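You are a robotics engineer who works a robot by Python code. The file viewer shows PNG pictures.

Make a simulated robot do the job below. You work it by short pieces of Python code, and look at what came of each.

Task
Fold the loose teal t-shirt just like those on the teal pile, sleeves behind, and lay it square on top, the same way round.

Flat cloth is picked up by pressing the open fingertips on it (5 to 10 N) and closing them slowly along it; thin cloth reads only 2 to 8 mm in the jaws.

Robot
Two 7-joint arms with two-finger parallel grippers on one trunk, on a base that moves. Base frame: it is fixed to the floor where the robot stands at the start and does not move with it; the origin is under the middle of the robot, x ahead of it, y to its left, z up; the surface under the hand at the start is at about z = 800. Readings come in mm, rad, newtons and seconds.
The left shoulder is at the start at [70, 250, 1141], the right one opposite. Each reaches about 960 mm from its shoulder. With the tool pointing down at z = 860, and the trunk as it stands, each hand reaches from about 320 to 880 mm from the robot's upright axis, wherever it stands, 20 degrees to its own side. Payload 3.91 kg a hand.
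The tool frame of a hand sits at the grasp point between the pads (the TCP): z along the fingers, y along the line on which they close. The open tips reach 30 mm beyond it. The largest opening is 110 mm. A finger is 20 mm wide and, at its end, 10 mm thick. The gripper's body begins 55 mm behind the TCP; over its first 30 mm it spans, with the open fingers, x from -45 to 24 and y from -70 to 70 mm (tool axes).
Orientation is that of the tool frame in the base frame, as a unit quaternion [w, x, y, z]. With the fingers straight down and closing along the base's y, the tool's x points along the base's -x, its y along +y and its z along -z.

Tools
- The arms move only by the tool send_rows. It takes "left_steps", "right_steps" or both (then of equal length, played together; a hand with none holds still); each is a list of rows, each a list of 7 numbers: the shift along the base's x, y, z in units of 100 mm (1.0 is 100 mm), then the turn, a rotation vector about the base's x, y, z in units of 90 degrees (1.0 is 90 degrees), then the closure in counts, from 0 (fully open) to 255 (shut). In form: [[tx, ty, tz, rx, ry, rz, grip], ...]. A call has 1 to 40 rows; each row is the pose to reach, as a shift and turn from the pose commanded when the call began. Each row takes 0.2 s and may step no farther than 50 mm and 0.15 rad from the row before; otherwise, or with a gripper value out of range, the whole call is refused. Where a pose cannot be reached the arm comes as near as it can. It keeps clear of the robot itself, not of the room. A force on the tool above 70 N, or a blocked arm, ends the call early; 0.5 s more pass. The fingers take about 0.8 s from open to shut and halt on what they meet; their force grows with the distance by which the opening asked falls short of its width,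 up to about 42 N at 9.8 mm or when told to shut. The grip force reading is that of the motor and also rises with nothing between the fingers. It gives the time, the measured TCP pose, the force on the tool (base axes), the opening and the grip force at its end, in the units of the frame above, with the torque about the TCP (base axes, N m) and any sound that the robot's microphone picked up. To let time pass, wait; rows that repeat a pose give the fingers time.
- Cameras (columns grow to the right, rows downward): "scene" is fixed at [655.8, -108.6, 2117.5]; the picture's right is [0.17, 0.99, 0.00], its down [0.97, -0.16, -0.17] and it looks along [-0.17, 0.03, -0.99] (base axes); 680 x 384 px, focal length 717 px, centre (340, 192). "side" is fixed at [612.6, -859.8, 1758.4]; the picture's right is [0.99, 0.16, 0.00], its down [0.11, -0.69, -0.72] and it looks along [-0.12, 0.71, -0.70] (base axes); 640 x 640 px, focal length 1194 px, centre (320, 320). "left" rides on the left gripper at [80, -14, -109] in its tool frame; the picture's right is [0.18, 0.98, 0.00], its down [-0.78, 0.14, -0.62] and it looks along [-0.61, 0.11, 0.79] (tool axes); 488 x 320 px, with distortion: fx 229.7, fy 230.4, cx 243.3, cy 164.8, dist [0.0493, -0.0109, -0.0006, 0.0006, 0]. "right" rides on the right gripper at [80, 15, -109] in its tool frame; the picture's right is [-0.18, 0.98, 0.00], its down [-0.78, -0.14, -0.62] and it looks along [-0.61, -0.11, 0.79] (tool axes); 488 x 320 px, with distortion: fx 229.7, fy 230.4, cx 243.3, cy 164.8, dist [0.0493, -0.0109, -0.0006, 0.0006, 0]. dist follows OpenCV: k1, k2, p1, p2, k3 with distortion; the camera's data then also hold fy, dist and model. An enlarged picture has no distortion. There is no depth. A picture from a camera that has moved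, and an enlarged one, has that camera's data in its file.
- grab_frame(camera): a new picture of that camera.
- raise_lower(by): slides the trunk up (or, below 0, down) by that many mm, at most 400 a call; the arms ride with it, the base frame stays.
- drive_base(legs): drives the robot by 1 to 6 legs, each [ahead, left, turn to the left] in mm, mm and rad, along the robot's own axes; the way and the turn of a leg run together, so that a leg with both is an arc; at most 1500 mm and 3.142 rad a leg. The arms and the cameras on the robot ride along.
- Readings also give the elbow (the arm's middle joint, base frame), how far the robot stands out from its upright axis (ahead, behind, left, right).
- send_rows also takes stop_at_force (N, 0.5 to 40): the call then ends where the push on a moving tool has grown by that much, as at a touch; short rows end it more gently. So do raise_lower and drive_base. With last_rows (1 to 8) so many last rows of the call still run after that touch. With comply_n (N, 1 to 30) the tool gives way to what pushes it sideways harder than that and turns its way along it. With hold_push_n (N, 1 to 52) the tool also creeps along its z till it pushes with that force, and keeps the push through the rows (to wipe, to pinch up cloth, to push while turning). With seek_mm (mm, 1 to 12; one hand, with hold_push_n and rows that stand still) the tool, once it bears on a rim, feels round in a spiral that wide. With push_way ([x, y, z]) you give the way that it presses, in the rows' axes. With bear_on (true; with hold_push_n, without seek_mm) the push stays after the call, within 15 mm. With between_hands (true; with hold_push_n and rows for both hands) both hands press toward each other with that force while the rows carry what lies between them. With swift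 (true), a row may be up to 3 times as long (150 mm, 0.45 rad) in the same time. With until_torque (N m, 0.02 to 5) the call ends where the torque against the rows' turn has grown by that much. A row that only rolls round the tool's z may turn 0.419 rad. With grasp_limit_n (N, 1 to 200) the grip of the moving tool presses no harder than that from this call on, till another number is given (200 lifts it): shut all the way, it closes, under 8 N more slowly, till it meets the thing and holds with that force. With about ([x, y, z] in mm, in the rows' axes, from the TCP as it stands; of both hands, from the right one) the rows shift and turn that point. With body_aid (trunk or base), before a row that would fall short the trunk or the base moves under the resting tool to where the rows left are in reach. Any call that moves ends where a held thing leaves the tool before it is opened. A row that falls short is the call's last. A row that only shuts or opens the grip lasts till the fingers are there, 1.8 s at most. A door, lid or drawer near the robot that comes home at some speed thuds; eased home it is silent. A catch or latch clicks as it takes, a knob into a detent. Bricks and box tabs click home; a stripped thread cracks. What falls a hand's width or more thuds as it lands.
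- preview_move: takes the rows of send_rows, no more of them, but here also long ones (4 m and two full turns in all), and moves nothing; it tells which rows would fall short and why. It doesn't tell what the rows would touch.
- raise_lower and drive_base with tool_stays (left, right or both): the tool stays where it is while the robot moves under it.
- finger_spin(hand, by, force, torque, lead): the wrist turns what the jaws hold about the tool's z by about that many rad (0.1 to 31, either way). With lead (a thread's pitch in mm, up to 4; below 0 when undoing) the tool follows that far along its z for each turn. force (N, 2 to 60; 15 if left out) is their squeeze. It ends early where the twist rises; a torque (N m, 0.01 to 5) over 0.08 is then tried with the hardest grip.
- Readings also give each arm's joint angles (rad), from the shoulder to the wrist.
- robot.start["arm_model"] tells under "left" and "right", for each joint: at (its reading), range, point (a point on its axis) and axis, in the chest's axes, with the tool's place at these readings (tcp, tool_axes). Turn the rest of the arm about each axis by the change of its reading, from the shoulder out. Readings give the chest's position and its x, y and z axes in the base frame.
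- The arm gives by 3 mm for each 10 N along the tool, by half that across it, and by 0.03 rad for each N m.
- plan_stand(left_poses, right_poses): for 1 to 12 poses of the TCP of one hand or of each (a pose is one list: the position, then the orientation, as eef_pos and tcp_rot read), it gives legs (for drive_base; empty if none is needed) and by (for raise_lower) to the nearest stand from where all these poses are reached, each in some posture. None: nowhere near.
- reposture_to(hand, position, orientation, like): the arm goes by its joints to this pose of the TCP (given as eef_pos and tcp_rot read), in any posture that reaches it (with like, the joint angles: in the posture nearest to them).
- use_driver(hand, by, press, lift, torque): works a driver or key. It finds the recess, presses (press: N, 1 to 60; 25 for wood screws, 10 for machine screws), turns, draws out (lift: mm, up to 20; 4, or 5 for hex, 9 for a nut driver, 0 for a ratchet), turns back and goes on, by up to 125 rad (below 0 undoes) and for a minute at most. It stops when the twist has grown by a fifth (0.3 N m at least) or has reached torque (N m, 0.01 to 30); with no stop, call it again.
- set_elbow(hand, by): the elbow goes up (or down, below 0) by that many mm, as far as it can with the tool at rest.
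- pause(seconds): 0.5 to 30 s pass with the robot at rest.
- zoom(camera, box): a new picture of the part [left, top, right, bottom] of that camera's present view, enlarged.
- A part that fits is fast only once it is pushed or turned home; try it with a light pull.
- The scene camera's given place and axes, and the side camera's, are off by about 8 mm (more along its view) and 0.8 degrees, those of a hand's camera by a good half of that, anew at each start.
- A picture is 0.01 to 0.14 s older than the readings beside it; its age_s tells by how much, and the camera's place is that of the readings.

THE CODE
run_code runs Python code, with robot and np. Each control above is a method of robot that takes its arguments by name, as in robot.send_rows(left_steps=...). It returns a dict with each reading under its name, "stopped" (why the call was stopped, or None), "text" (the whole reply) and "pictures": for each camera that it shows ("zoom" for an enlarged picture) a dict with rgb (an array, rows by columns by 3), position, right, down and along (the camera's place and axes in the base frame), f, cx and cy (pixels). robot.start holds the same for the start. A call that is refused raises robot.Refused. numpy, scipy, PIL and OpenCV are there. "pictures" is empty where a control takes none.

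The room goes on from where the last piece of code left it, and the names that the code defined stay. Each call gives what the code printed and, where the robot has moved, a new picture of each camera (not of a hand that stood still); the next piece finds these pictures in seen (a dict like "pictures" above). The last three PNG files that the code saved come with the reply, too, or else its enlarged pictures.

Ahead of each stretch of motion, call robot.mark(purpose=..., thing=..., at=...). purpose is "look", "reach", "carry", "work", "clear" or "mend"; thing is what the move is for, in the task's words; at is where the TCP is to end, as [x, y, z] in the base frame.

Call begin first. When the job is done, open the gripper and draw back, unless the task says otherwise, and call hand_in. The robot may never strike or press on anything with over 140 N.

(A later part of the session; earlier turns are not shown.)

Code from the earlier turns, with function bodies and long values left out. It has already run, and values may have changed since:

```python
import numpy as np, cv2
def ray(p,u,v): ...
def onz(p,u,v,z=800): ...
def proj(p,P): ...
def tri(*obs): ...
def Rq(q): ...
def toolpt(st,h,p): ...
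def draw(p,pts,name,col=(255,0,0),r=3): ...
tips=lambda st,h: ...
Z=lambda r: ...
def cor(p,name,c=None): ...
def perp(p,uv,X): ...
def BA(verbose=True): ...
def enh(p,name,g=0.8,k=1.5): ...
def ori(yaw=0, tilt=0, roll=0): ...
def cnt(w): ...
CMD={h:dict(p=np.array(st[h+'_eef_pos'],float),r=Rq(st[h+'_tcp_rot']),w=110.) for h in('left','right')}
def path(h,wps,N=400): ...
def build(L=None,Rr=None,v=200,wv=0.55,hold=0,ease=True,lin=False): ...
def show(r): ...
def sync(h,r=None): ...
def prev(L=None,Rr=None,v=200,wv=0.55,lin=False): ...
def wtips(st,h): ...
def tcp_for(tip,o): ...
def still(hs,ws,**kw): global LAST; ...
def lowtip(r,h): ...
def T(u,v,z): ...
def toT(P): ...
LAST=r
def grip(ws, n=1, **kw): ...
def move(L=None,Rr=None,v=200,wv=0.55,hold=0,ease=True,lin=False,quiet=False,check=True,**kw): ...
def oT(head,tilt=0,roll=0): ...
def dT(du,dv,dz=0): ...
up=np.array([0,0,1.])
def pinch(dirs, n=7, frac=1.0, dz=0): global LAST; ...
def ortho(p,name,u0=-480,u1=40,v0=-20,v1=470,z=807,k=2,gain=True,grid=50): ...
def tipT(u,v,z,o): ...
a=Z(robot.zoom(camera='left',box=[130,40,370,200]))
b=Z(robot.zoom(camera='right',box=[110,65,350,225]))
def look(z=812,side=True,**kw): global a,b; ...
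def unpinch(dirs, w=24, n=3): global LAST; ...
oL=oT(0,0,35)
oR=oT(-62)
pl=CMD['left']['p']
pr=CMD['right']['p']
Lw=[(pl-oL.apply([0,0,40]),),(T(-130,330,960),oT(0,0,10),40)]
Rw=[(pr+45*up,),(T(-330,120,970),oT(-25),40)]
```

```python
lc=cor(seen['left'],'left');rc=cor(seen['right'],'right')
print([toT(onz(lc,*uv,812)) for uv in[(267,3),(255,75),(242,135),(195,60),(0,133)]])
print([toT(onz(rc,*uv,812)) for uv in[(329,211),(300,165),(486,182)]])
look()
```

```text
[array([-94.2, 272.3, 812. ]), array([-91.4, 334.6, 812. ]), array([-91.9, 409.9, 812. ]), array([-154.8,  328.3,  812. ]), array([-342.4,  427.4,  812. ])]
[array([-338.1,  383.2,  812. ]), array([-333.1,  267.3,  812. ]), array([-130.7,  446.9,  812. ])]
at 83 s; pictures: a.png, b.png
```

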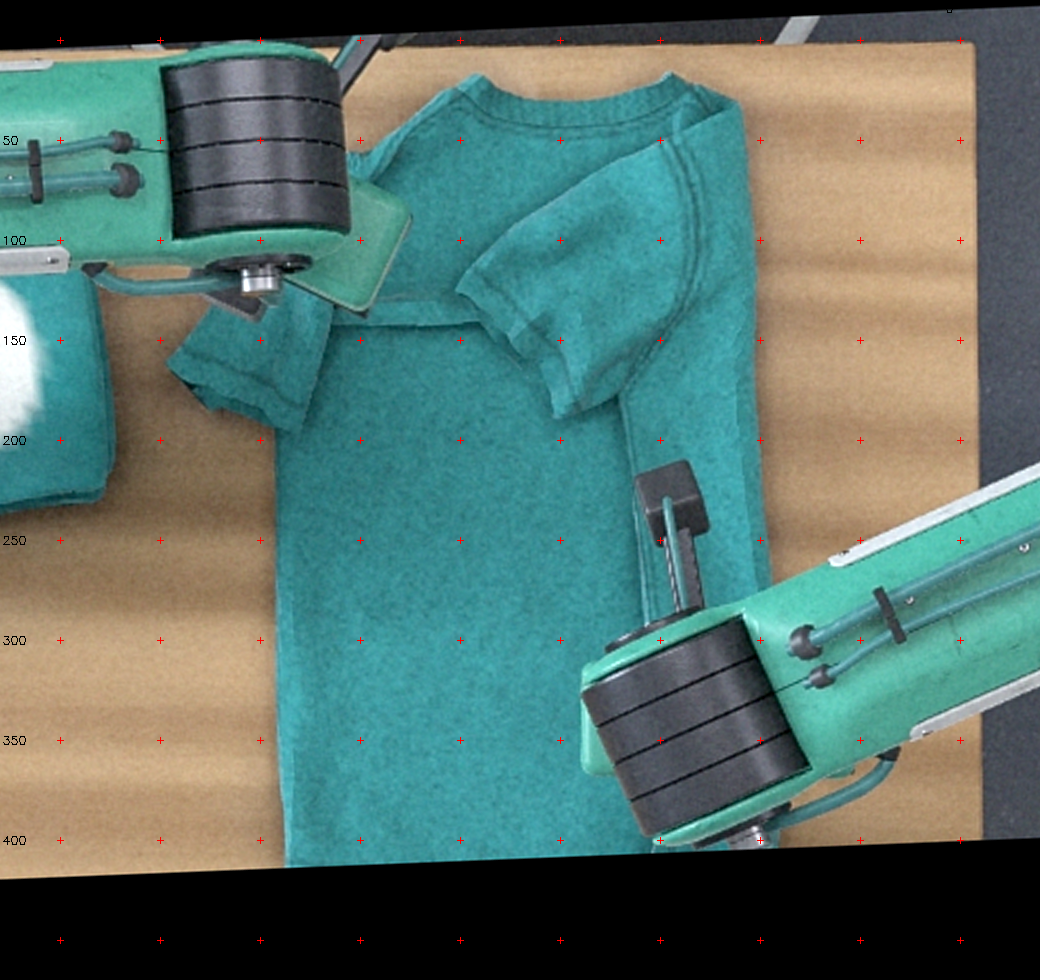

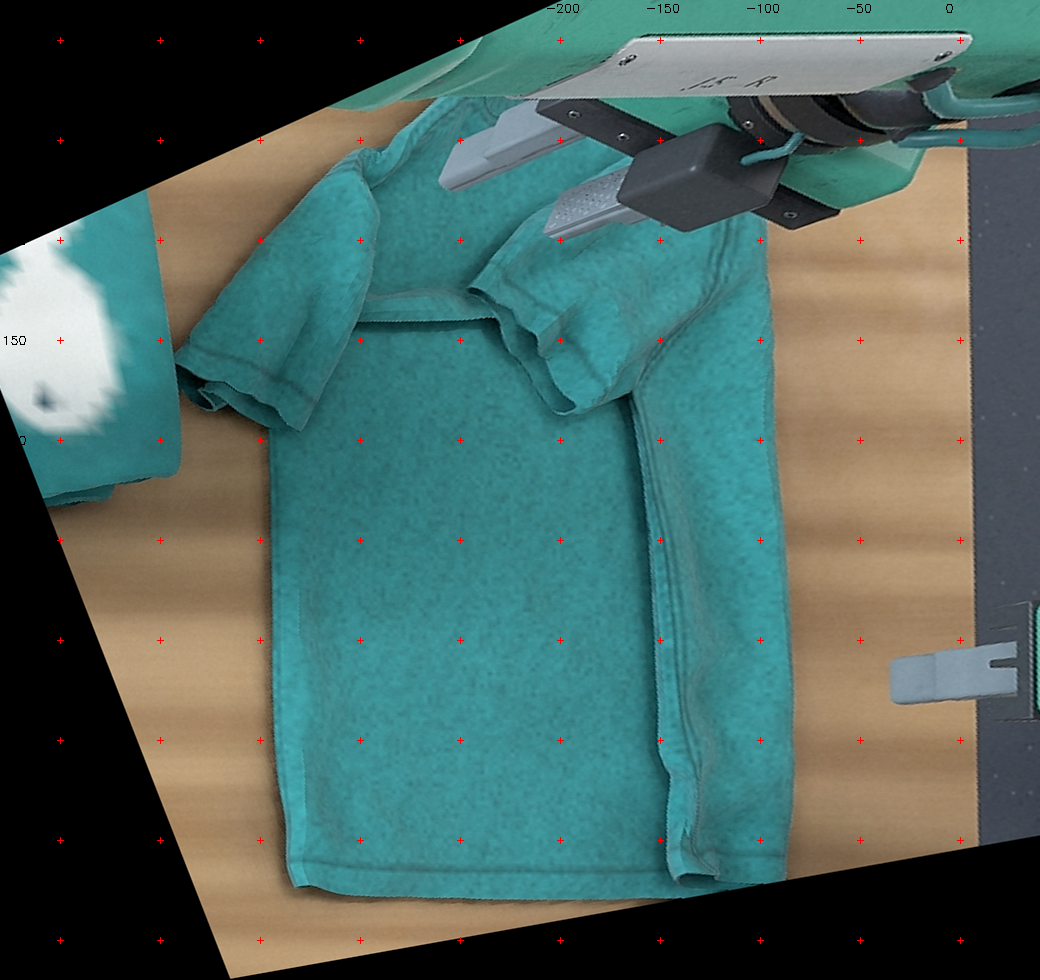

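```python
oR=oT(0);oL=oT(-18)
Rw=[(T(-360,290,945),oT(-8),40),(T(-337,390,885),oR),(T(-337,390,839),)]
Lw=[(T(-190,215,945),oT(-10),40),(T(-333,180,885),oL),(T(-333,180,841),)]
robot.mark(purpose='reach',thing='right side and sleeve of the loose teal t-shirt',at=list(T(-337,390,838)))
r=move(Lw,Rw,v=180,wv=0.65)
r=still(['left','right'],{'left':[40]*5,'right':[40]*5},hold_push_n=3)
```

```text
left [ 532.9 -155.4  839.7] dp [-0.4 -0.6 -1.3] dr 0.009 F [0.1 0.1 0.7] w 39.2 g 0.1 elb [ 611.1  200.1 1105. ]
right [ 737.7 -201.4  837.5] dp [-0.7 -1.5 -1.5] dr 0.006 F [-0.1  0.2  0.4] w 39.5 g 0.1 elb [ 464.1 -434.9 1129. ]
t 86.2 stopped None
left [ 532.7 -154.6  837.3] dp [0. 0. 0.] dr 0.000 F [-0.1 -0.1  2.3] w 39.2 g 0.6 elb [ 611.   200.  1103.9]
right [ 738.1 -201.   836.5] dp [0. 0. 0.] dr 0.000 F [-0.2  0.3  2.9] w 39.9 g 0.5 elb [ 465.  -435.  1128.1]
t 87.6 stopped None
at 88 s; pictures: scene, right, left, side
```

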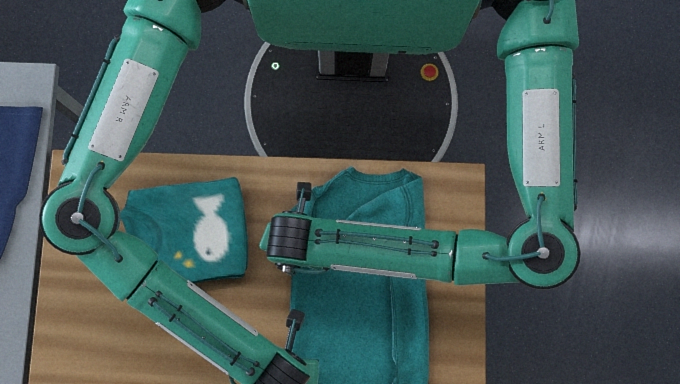

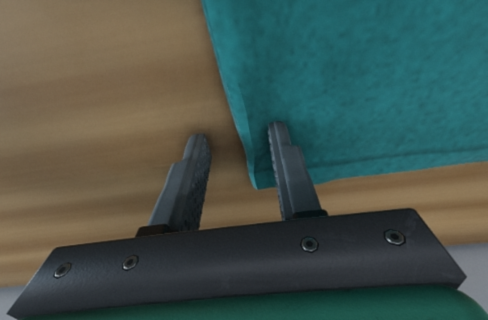

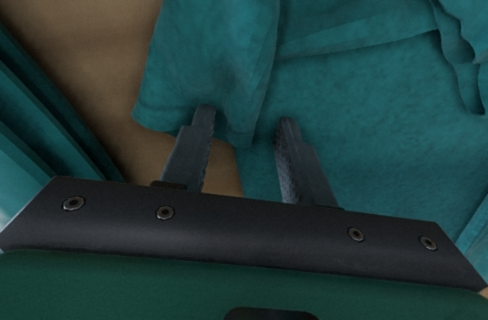

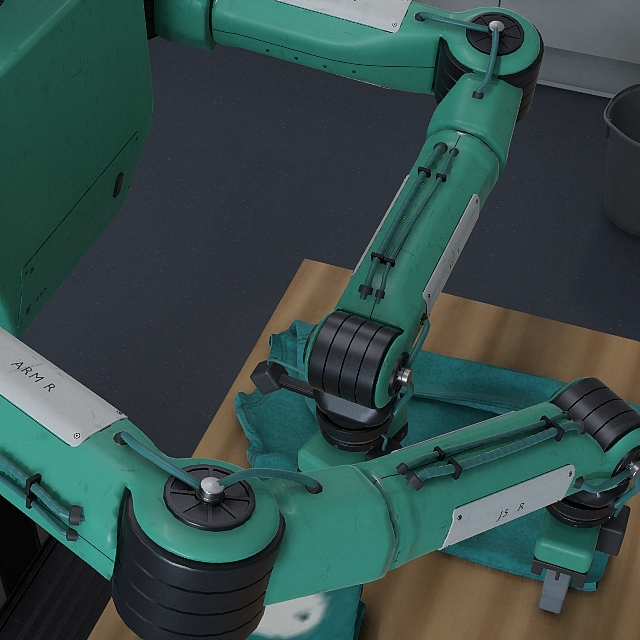

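```python
def pinch(dirs,n=7,frac=1.0,dz={}):
    global LAST
    rows={};end={}
    for h,d in dirs.items():
        w0=CMD[h]['w'];rr=[]
        for k in range(1,n+1):
            w=w0*(1-k/n);s=np.array(d)*min(w0-w,w0-4)/2*frac+np.array([0,0,dz.get(h,0)*min(1,1.6*k/n)])
            rr.append([float(x) for x in s/100]+[0,0,0,cnt(w)])
        rr.append(rr[-1]);rows[h+'_steps']=rr;end[h]=s
    r=robot.send_rows(**rows);LAST=r
    for h in dirs:
        CMD[h]['p']=CMD[h]['p']+end[h];CMD[h]['w']=0
        if r['stopped']: sync(h,r)
    show(r);return r
def handzoom():
    a=Z(robot.zoom(camera='left',box=[130,40,370,200]));enh(a,'a.png',k=1.5)
    b=Z(robot.zoom(camera='right',box=[110,65,350,225]));enh(b,'b.png',k=1.5)
robot.mark(purpose='reach',thing='right side and sleeve of the loose teal t-shirt',at=list(T(-319,390,837)))
r=pinch({'left':oL.apply([0,-1,0]),'right':dT(1,0)},dz={'left':3})
handzoom()
```

```text
left [ 524.1 -170.6  839.4] dp [ 0.2 -0.3 -0.9] dr 0.009 F [-0.4  0.   1.4] w 3.1 g 41.7 elb [ 606.9  182.1 1103. ]
right [ 742.3 -183.7  836.5] dp [ 0.7 -0.4  0. ] dr 0.006 F [-0.6 -0.7  2.9] w 2.1 g 40.7 elb [ 471.9 -420.9 1126. ]
t 89.8 stopped None
at 90 s; pictures: scene, right, left, side, a.png, b.png
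```

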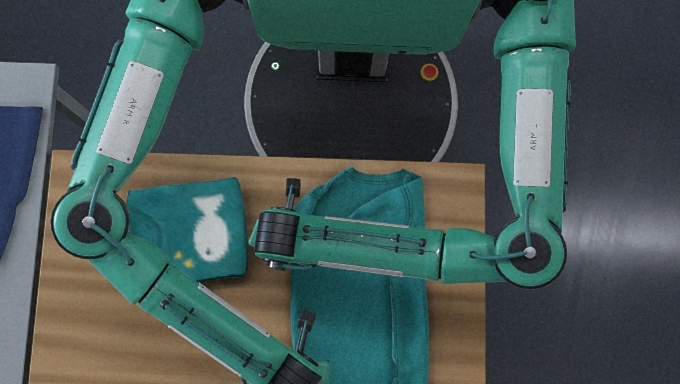

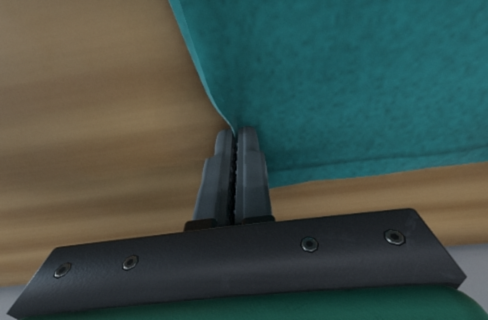

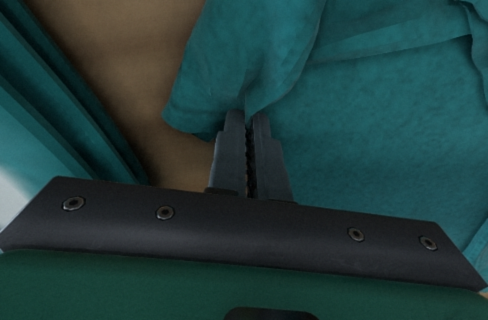

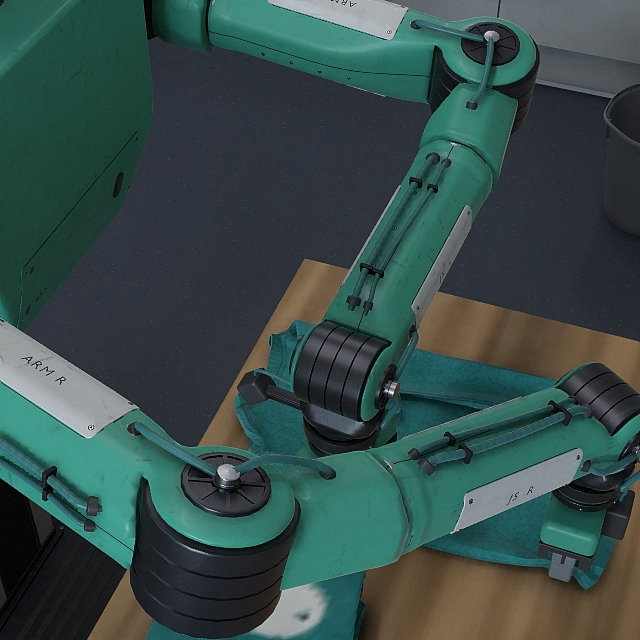

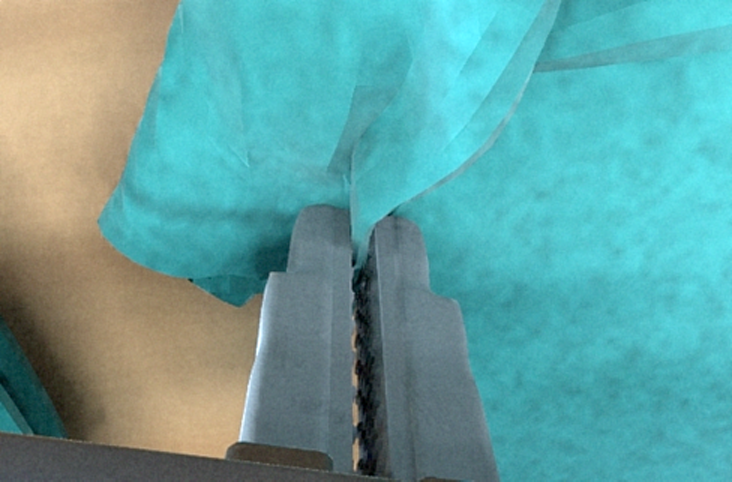

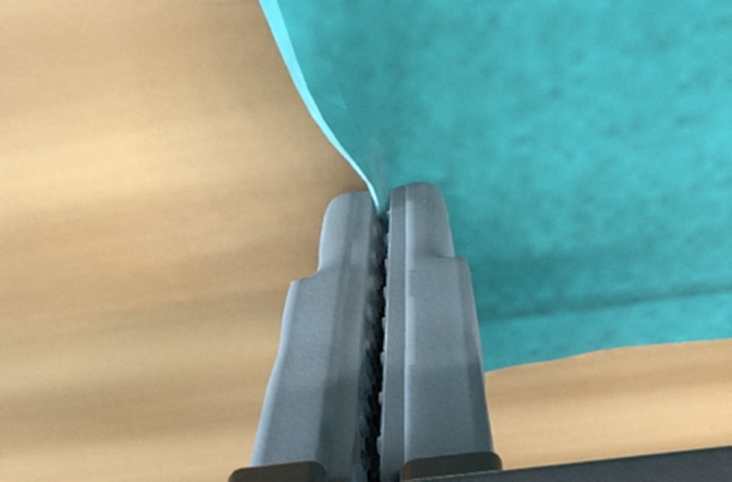

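```python
Lw=[];Rw=[]
for (u,z,ro) in [(-307,836,-5),(-265,856,-18),(-228,846,-30),(-205,826,-35)]:
    o=oT(0,0,ro);Rw.append((tipT(u,390,z,o),o))
for (u,v,z,hd) in [(-318,166,862,0),(-238,145,886,28),(-185,130,868,50),(-152,122,842,62)]:
    o=oT(hd);Lw.append((tipT(u,v,z,o),o))
robot.mark(purpose='work',thing='right side and sleeve of the loose teal t-shirt (fold behind)',at=list(Rw[-1][0]))
r=move(Lw,Rw,v=90)
look()
```

```text
left [512.7  33.5 870.9] dp [ 0.8 -0.5 -1.1] dr 0.009 F [-0.3  0.   0.2] w 3.1 g 41.5 elb [ 593.   388.9 1120.8]
right [767.9 -52.9 849.8] dp [ 0.3  0.7 -0.8] dr 0.004 F [-0.3  0.1 -0.4] w 2.1 g 41.7 elb [ 514.2 -175.1 1115.9]
t 94.3 stopped None
at 94 s; pictures: scene, right, left, side, a.png, b.png
```

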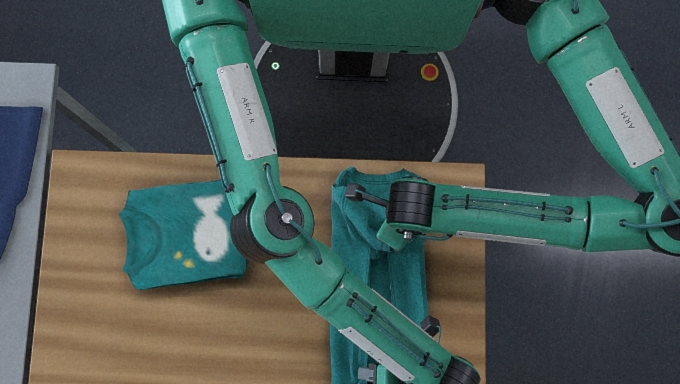

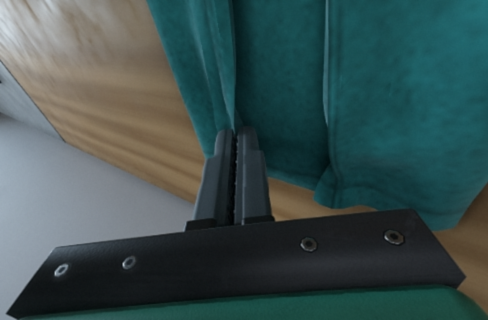

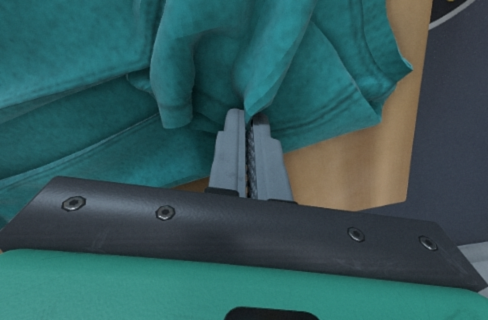

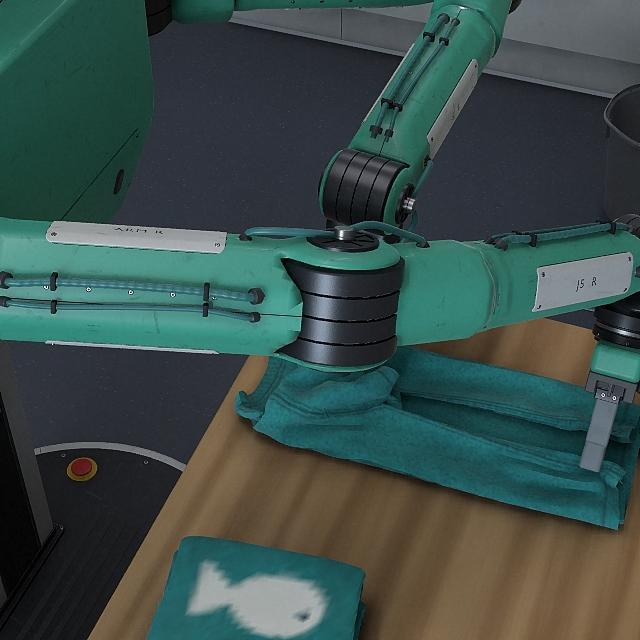

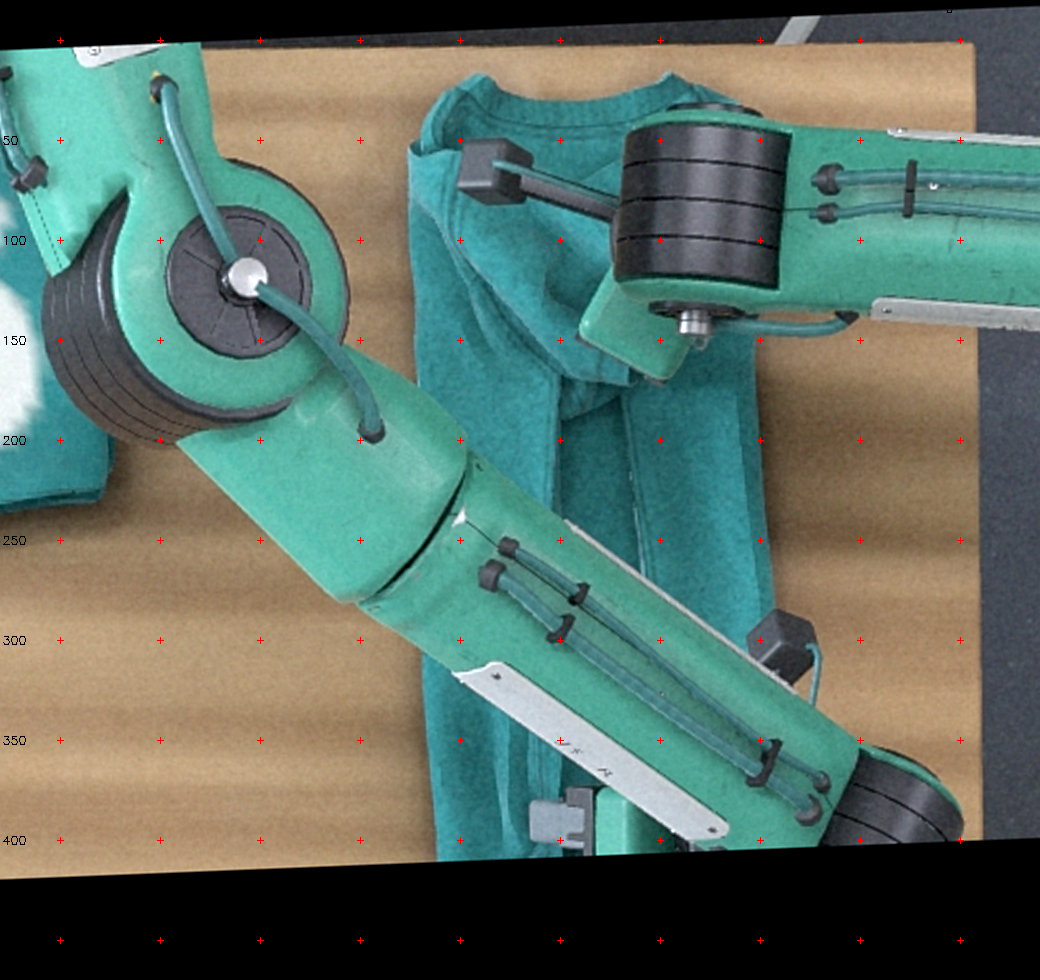

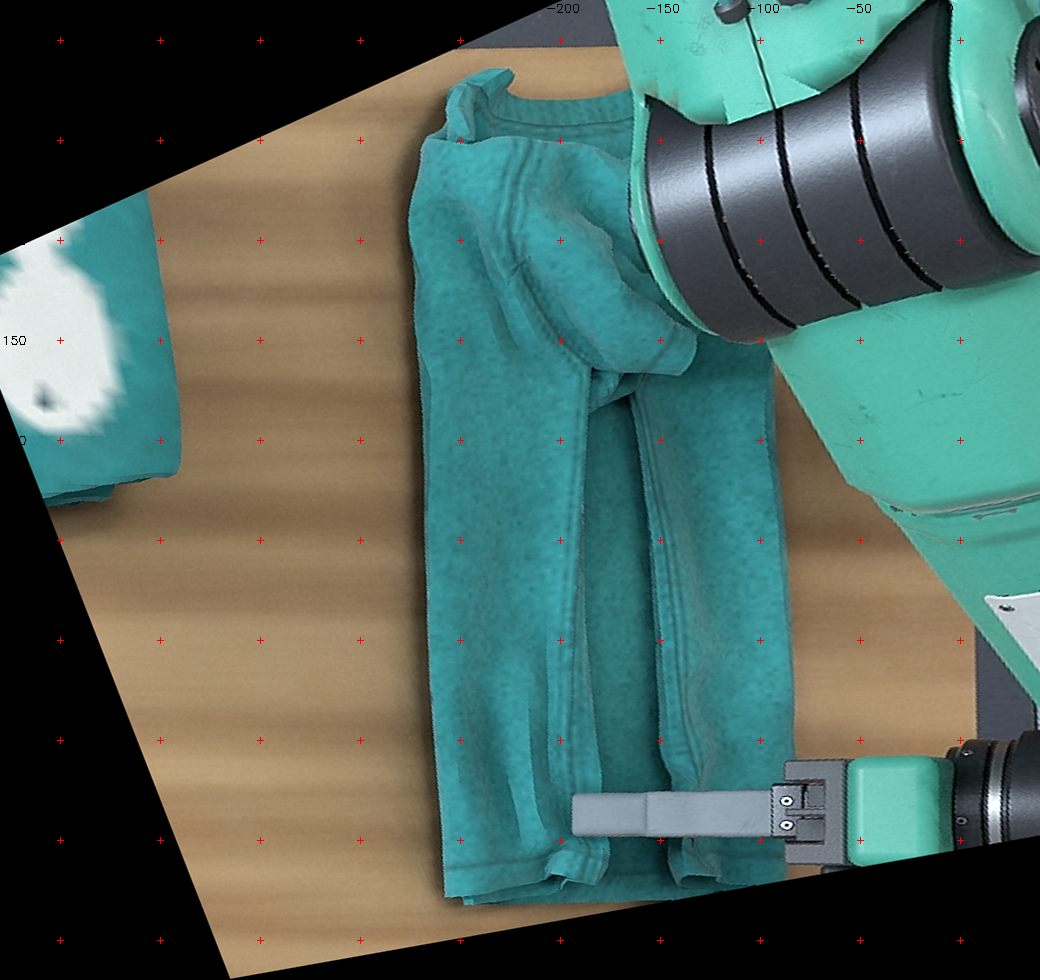

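```python
oR=oT(0,0,-35);oL=oT(62)
r=move([(tipT(-149,122,829,oL),)],[(tipT(-201,390,821,oR),)],v=40)
robot.mark(purpose='clear',thing='right side and sleeve of the loose teal t-shirt',at=list(T(-290,400,950)))
r=unpinch({'right':oR.apply([0,-1,0]),'left':oL.apply([0,1,0])})
pl=CMD['left']['p'];pr=CMD['right']['p']
Lw=[(pl+45*up,),(T(-90,220,955),oT(5),30),(T(-40,380,945),oT(-70,12),40)]
Rw=[(pr-oR.apply([0,0,40]),),(T(-250,400,945),oT(25,0,-8),30),(T(-315,400,945),oT(70,12),40)]
r=move(Lw,Rw,v=170,wv=0.68)
look()
```

```text
left [513.2  36.6 857.8] dp [ 0.8 -0.4 -1.2] dr 0.009 F [-0.3 -0.2  0.3] w 3.1 g 41.4 elb [ 591.9  391.9 1112.1]
right [768.2 -48.9 845.1] dp [-0.2  0.7 -0.5] dr 0.004 F [-0.2  0.  -0.2] w 2.1 g 41.7 elb [ 512.1 -168.1 1110.8]
t 95.5 stopped None
left [504.8  43.6 857.7] dp [ 0.5 -0.  -1.3] dr 0.005 F [-0.3 -0.1  0.6] w 23.4 g 0.1 elb [ 589.   398.2 1110.9]
right [766.5 -57.  850.6] dp [-0.2  1.1 -1. ] dr 0.006 F [-0.2  0.  -0.3] w 24.5 g 0.2 elb [ 514.8 -180.  1116.9]
t 96.6 stopped None
left [787.2  92.7 943.2] dp [ 0.4 -0.6 -1.8] dr 0.007 F [-0.5  0.1  0.4] w 38.5 g 0.1 elb [ 570.9  441.  1138.1]
right [ 752.5 -179.5  944.3] dp [-0.   0.8 -0.7] dr 0.006 F [0.1 0.1 0.4] w 39.5 g 0.0 elb [ 450.2 -458.  1159.1]
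t 101.1 stopped None
at 101 s; pictures: scene, right, left, side, a.png, b.png
```

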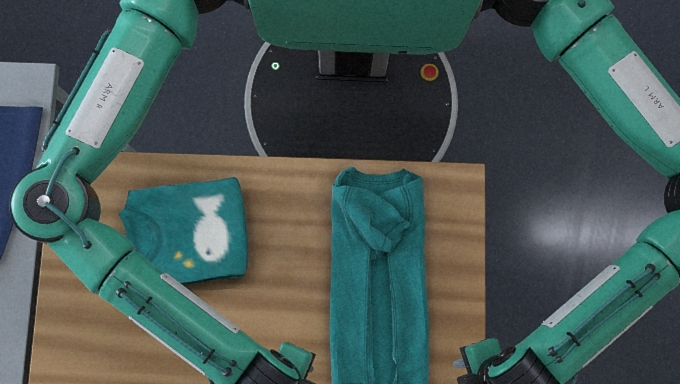

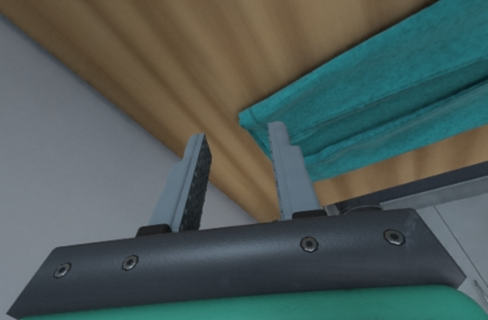

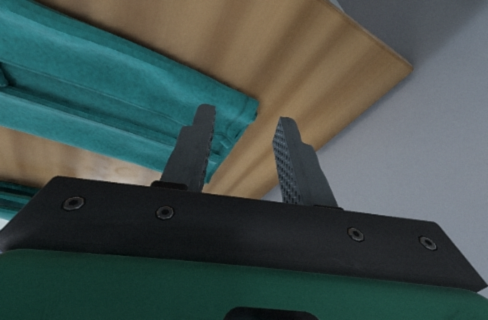

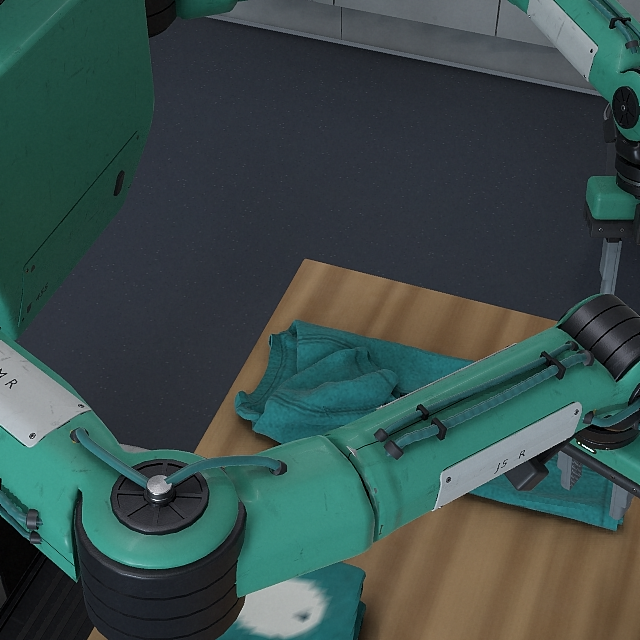

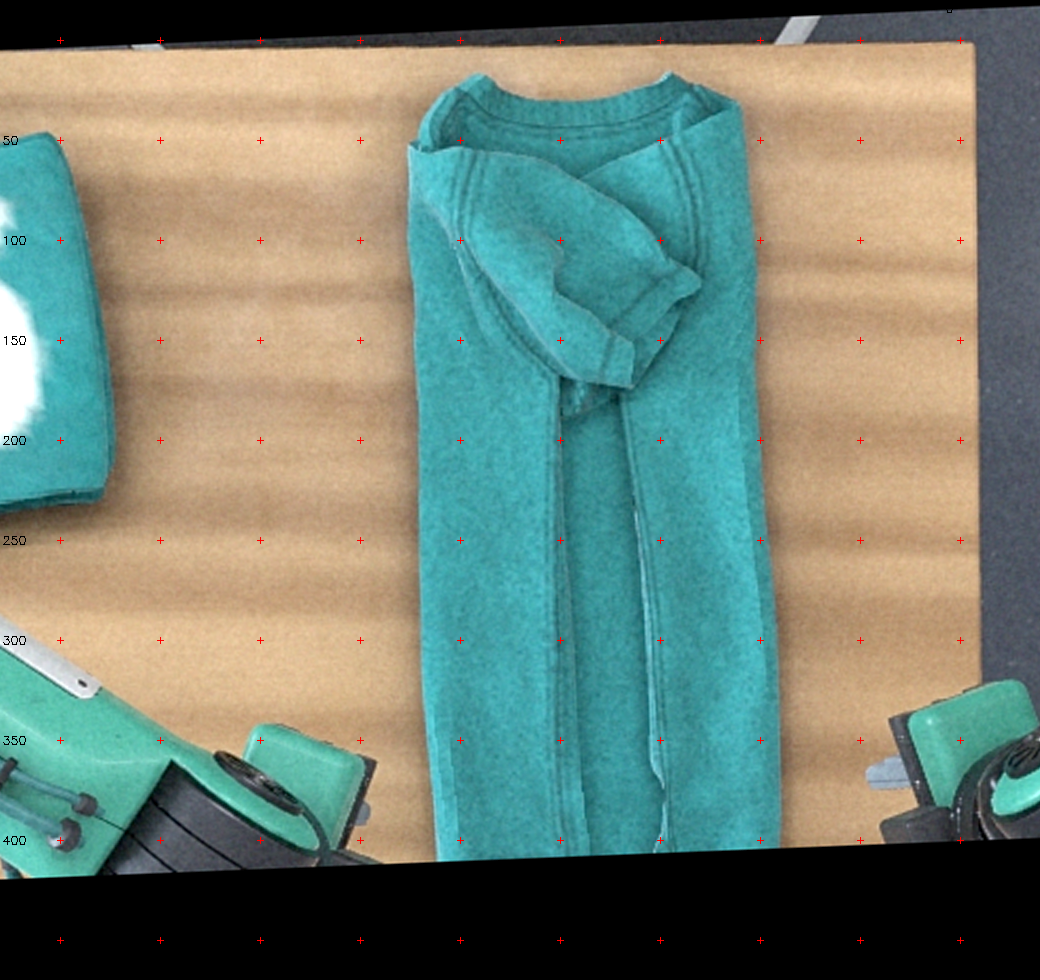

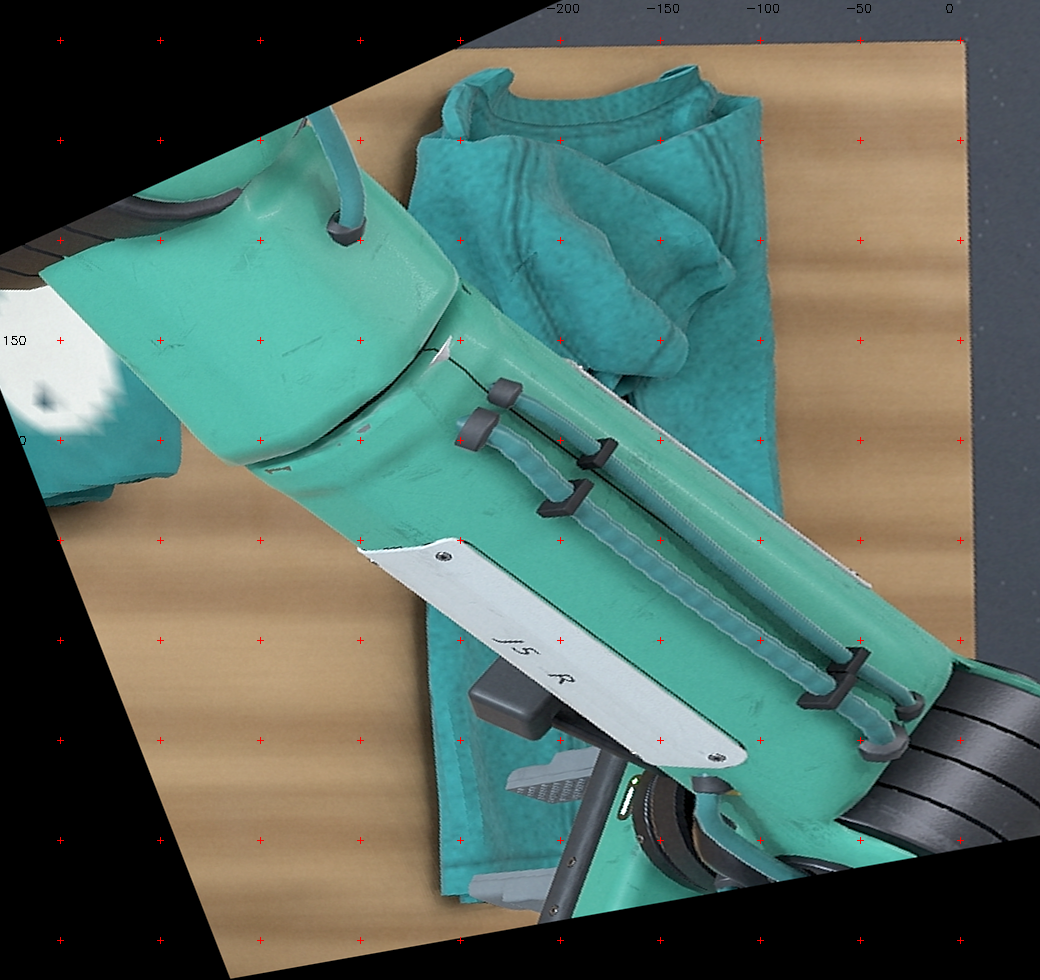

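```python
lz=Z(robot.zoom(camera='left',box=[180,80,300,195]));rz=Z(robot.zoom(camera='right',box=[220,85,340,185]))
enh(lz,'a.png',k=2);enh(rz,'b.png',k=2)
print('L',toT(onz(cor(seen['left'],'left'),259,102,812)),toT(onz(cor(seen['left'],'left'),210,182,810)),'R',toT(onz(cor(seen['right'],'right'),239,117,812)))
oL=oT(-87.5,8,-6);oR=oT(92.5,8,6)
Lw=[(tipT(-112,419,850,oL),oL,40),(tipT(-112,419,811,oL),)]
Rw=[(tipT(-239,425,850,oR),oR,40),(tipT(-239,425,811,oR),)]
p=prev(Lw,Rw)
```

```text
L [-88.2 421.2 812. ] [-261.9  436.7  810. ] R [-255.2  431.7  812. ]
7 rows: every row is in reach
at 101 s; pictures: scene, side, a.png, b.png
```

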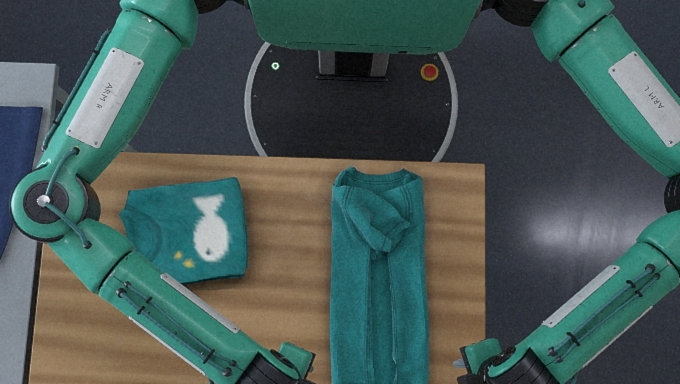

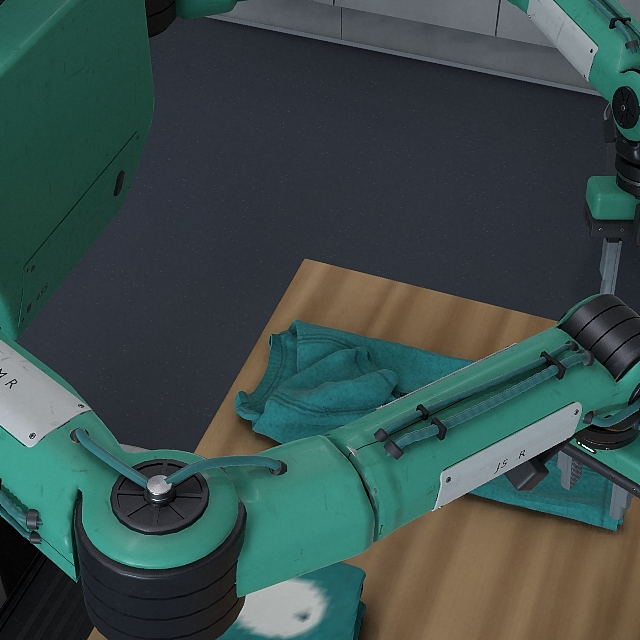

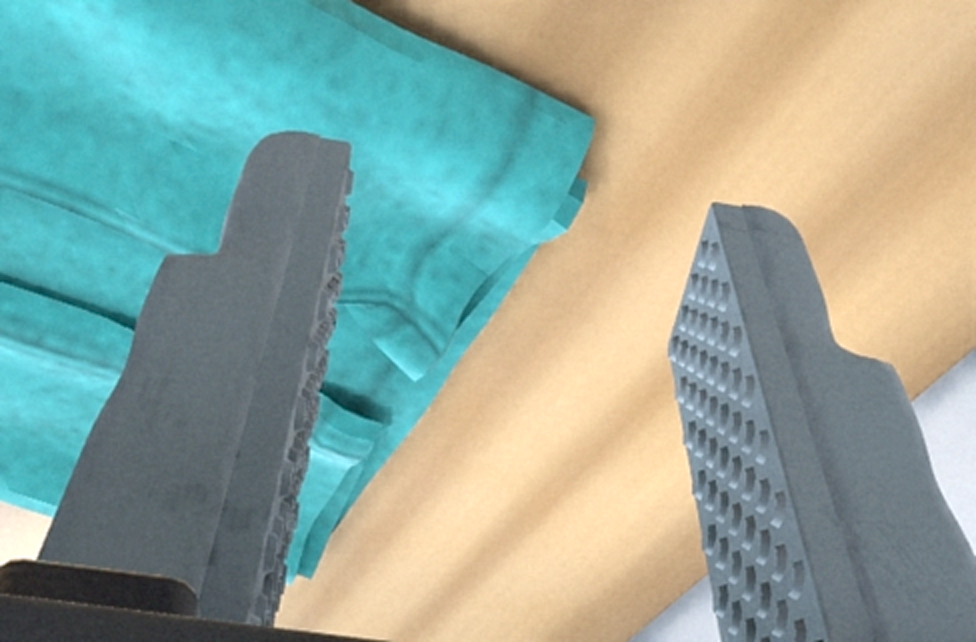

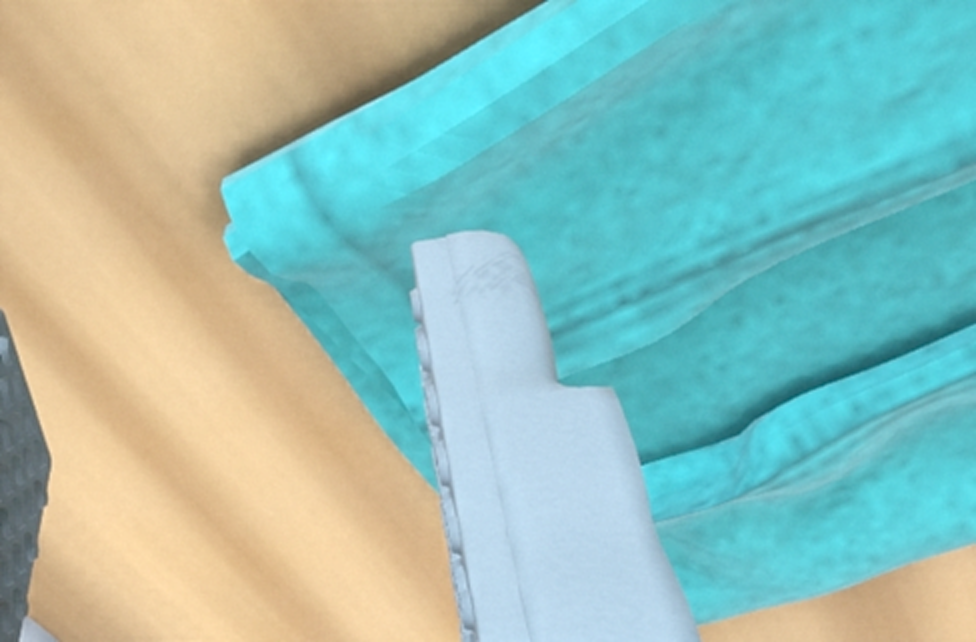

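```python
Lw=[(tipT(-112,420,850,oL),oL,40),(tipT(-112,420,811,oL),)]
Rw=[(tipT(-239,426,850,oR),oR,40),(tipT(-239,426,811,oR),)]
robot.mark(purpose='reach',thing='hem of the loose teal t-shirt',at=list(Lw[-1][0]))
r=move(Lw,Rw,v=130)
r=still(['left','right'],{'left':[40]*5,'right':[40]*5},hold_push_n=4.5)
```

```text
left [816.6  18.2 839. ] dp [ 1.  -0.3 -1.5] dr 0.007 F [-0.2 -0.1  0.5] w 38.5 g 0.0 elb [ 606.   328.  1087.9]
right [ 795.1 -114.8  840.3] dp [-0.2  0.6 -0.2] dr 0.007 F [-0.6 -0.2  0.4] w 39.5 g 0.0 elb [ 499.9 -345.  1094.9]
t 103.2 stopped None
left [815.9  17.5 836.9] dp [0. 0. 0.] dr 0.000 F [-0.6 -0.4  4.2] w 38.5 g 0.0 elb [ 606.   328.1 1087. ]
right [ 794.6 -114.7  837.8] dp [0. 0. 0.] dr 0.000 F [-1.6 -0.7  4.8] w 39.2 g 0.0 elb [ 500.  -344.  1092.9]
t 104.3 stopped None
at 104 s; pictures: scene, right, left, side
```

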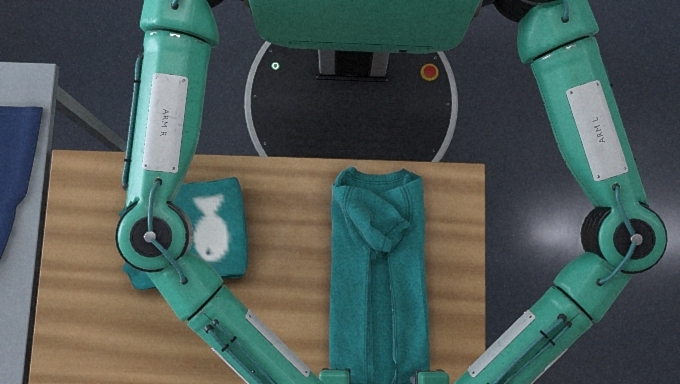

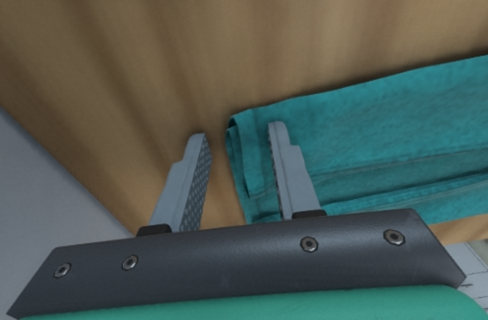

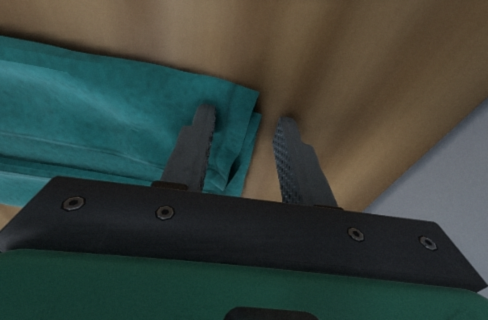

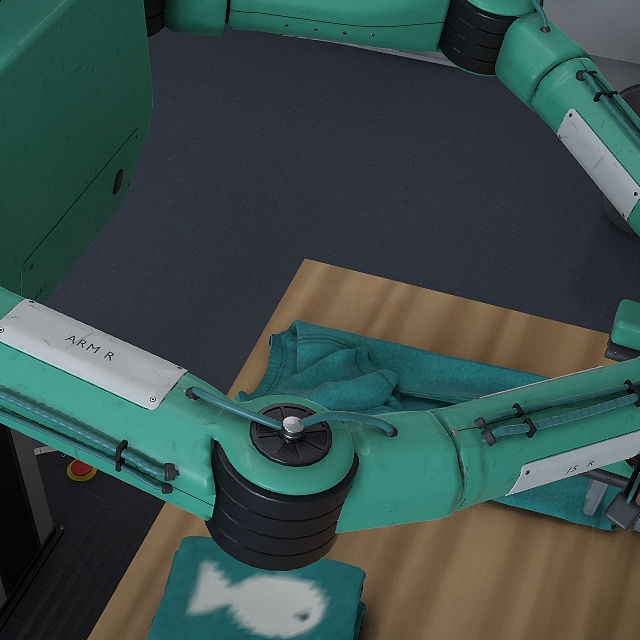

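```python
r=pinch({'left':dT(-0.04,-1),'right':dT(-0.04,-1)})
handzoom();print(toT(toolpt(r,'left',[0,0,30])),toT(toolpt(r,'right',[0,0,30])))
```

```text
left [798.5  20.1 837.3] dp [ 0.4 -0.2  0.4] dr 0.006 F [ 0.7 -0.5  6.4] w 3.1 g 42.2 elb [ 603.   342.  1086.1]
right [ 777.4 -111.6  838.3] dp [0.6 0.3 0.5] dr 0.004 F [0.5 0.5 4.6] w 3.1 g 41.8 elb [ 495.9 -358.9 1094.1]
t 106.3 stopped None
[-114.   403.1  807.8] [-238.8  407.8  808.7]
at 106 s; pictures: scene, right, left, side, a.png, b.png
```

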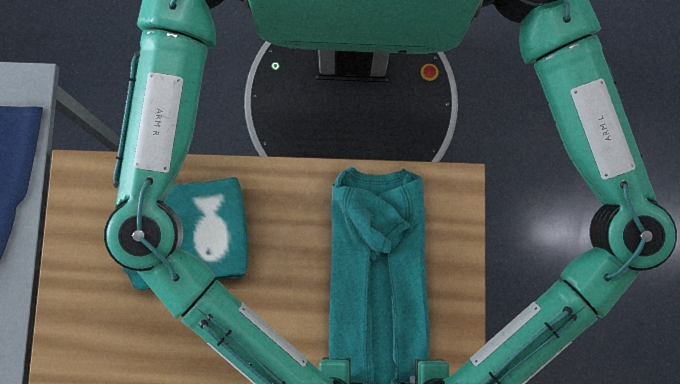

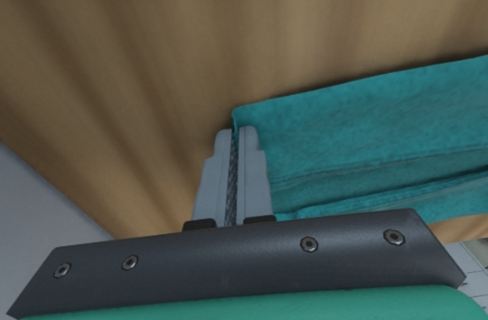

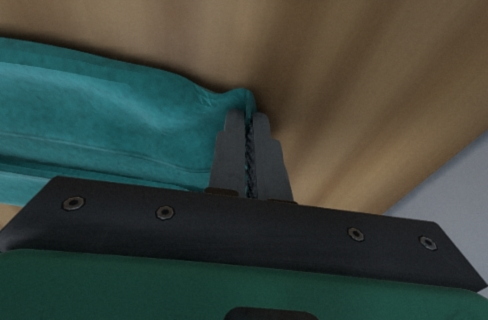

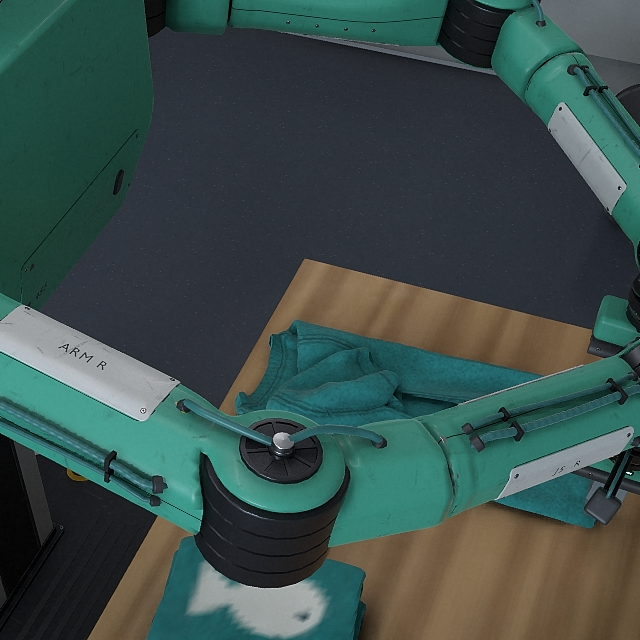

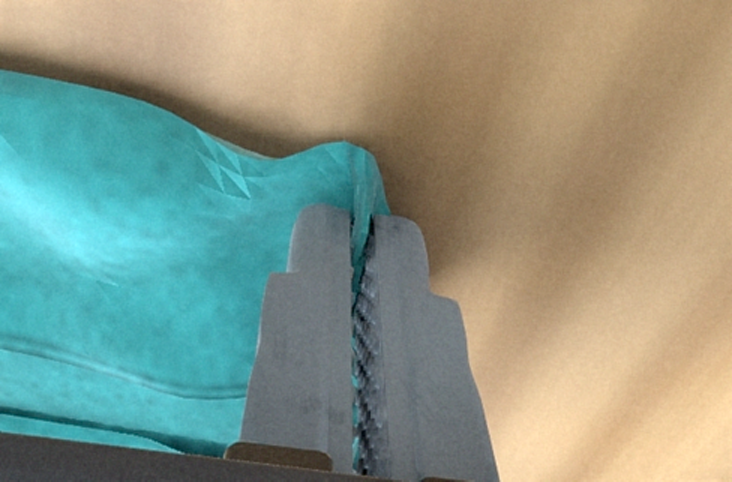

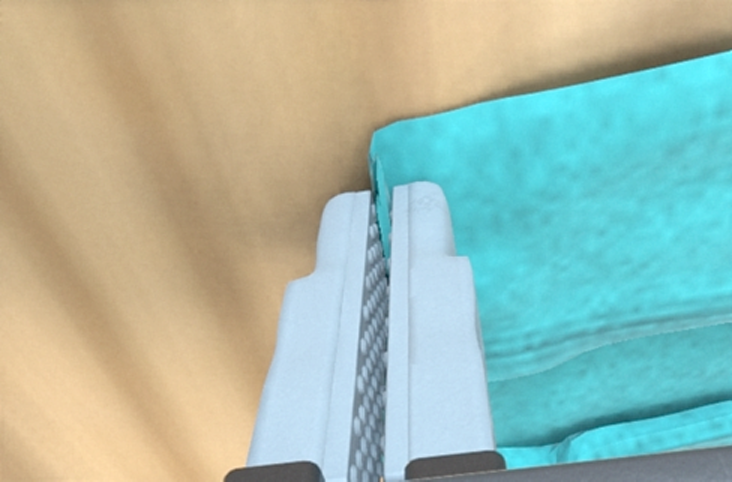

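```python
Lw=[];Rw=[]
for (v,z,ro) in [(378,875,-6),(312,940,-2),(232,960,4),(152,932,8),(100,880,8),(80,842,8)]:
    uc=-176.5-15.5*(405-v)/330
    o=oT(-87.5,8,ro);Lw.append((tipT(uc+63,v-2.5,z,o),o))
    o=oT(92.5,8,-ro);Rw.append((tipT(uc-63,v+2.5,z,o),o))
robot.mark(purpose='work',thing='loose teal t-shirt (fold the hem up to the shoulders)',at=list(Lw[-1][0]))
r=move(Lw,Rw,v=120)
look(z=820)
```

```text
left [468.9  69.7 869.6] dp [-0.4 -0.6 -1.8] dr 0.003 F [-0.1 -0.1  0.5] w 3.1 g 42.2 elb [ 565.  448. 1096.]
right [448.7 -62.  869.3] dp [ 0.4  0.5 -2.1] dr 0.011 F [0.6 0.1 0.5] w 3.1 g 42.1 elb [ 457. -446. 1129.]
t 111.9 stopped None
at 112 s; pictures: scene, right, left, side, a.png, b.png
```

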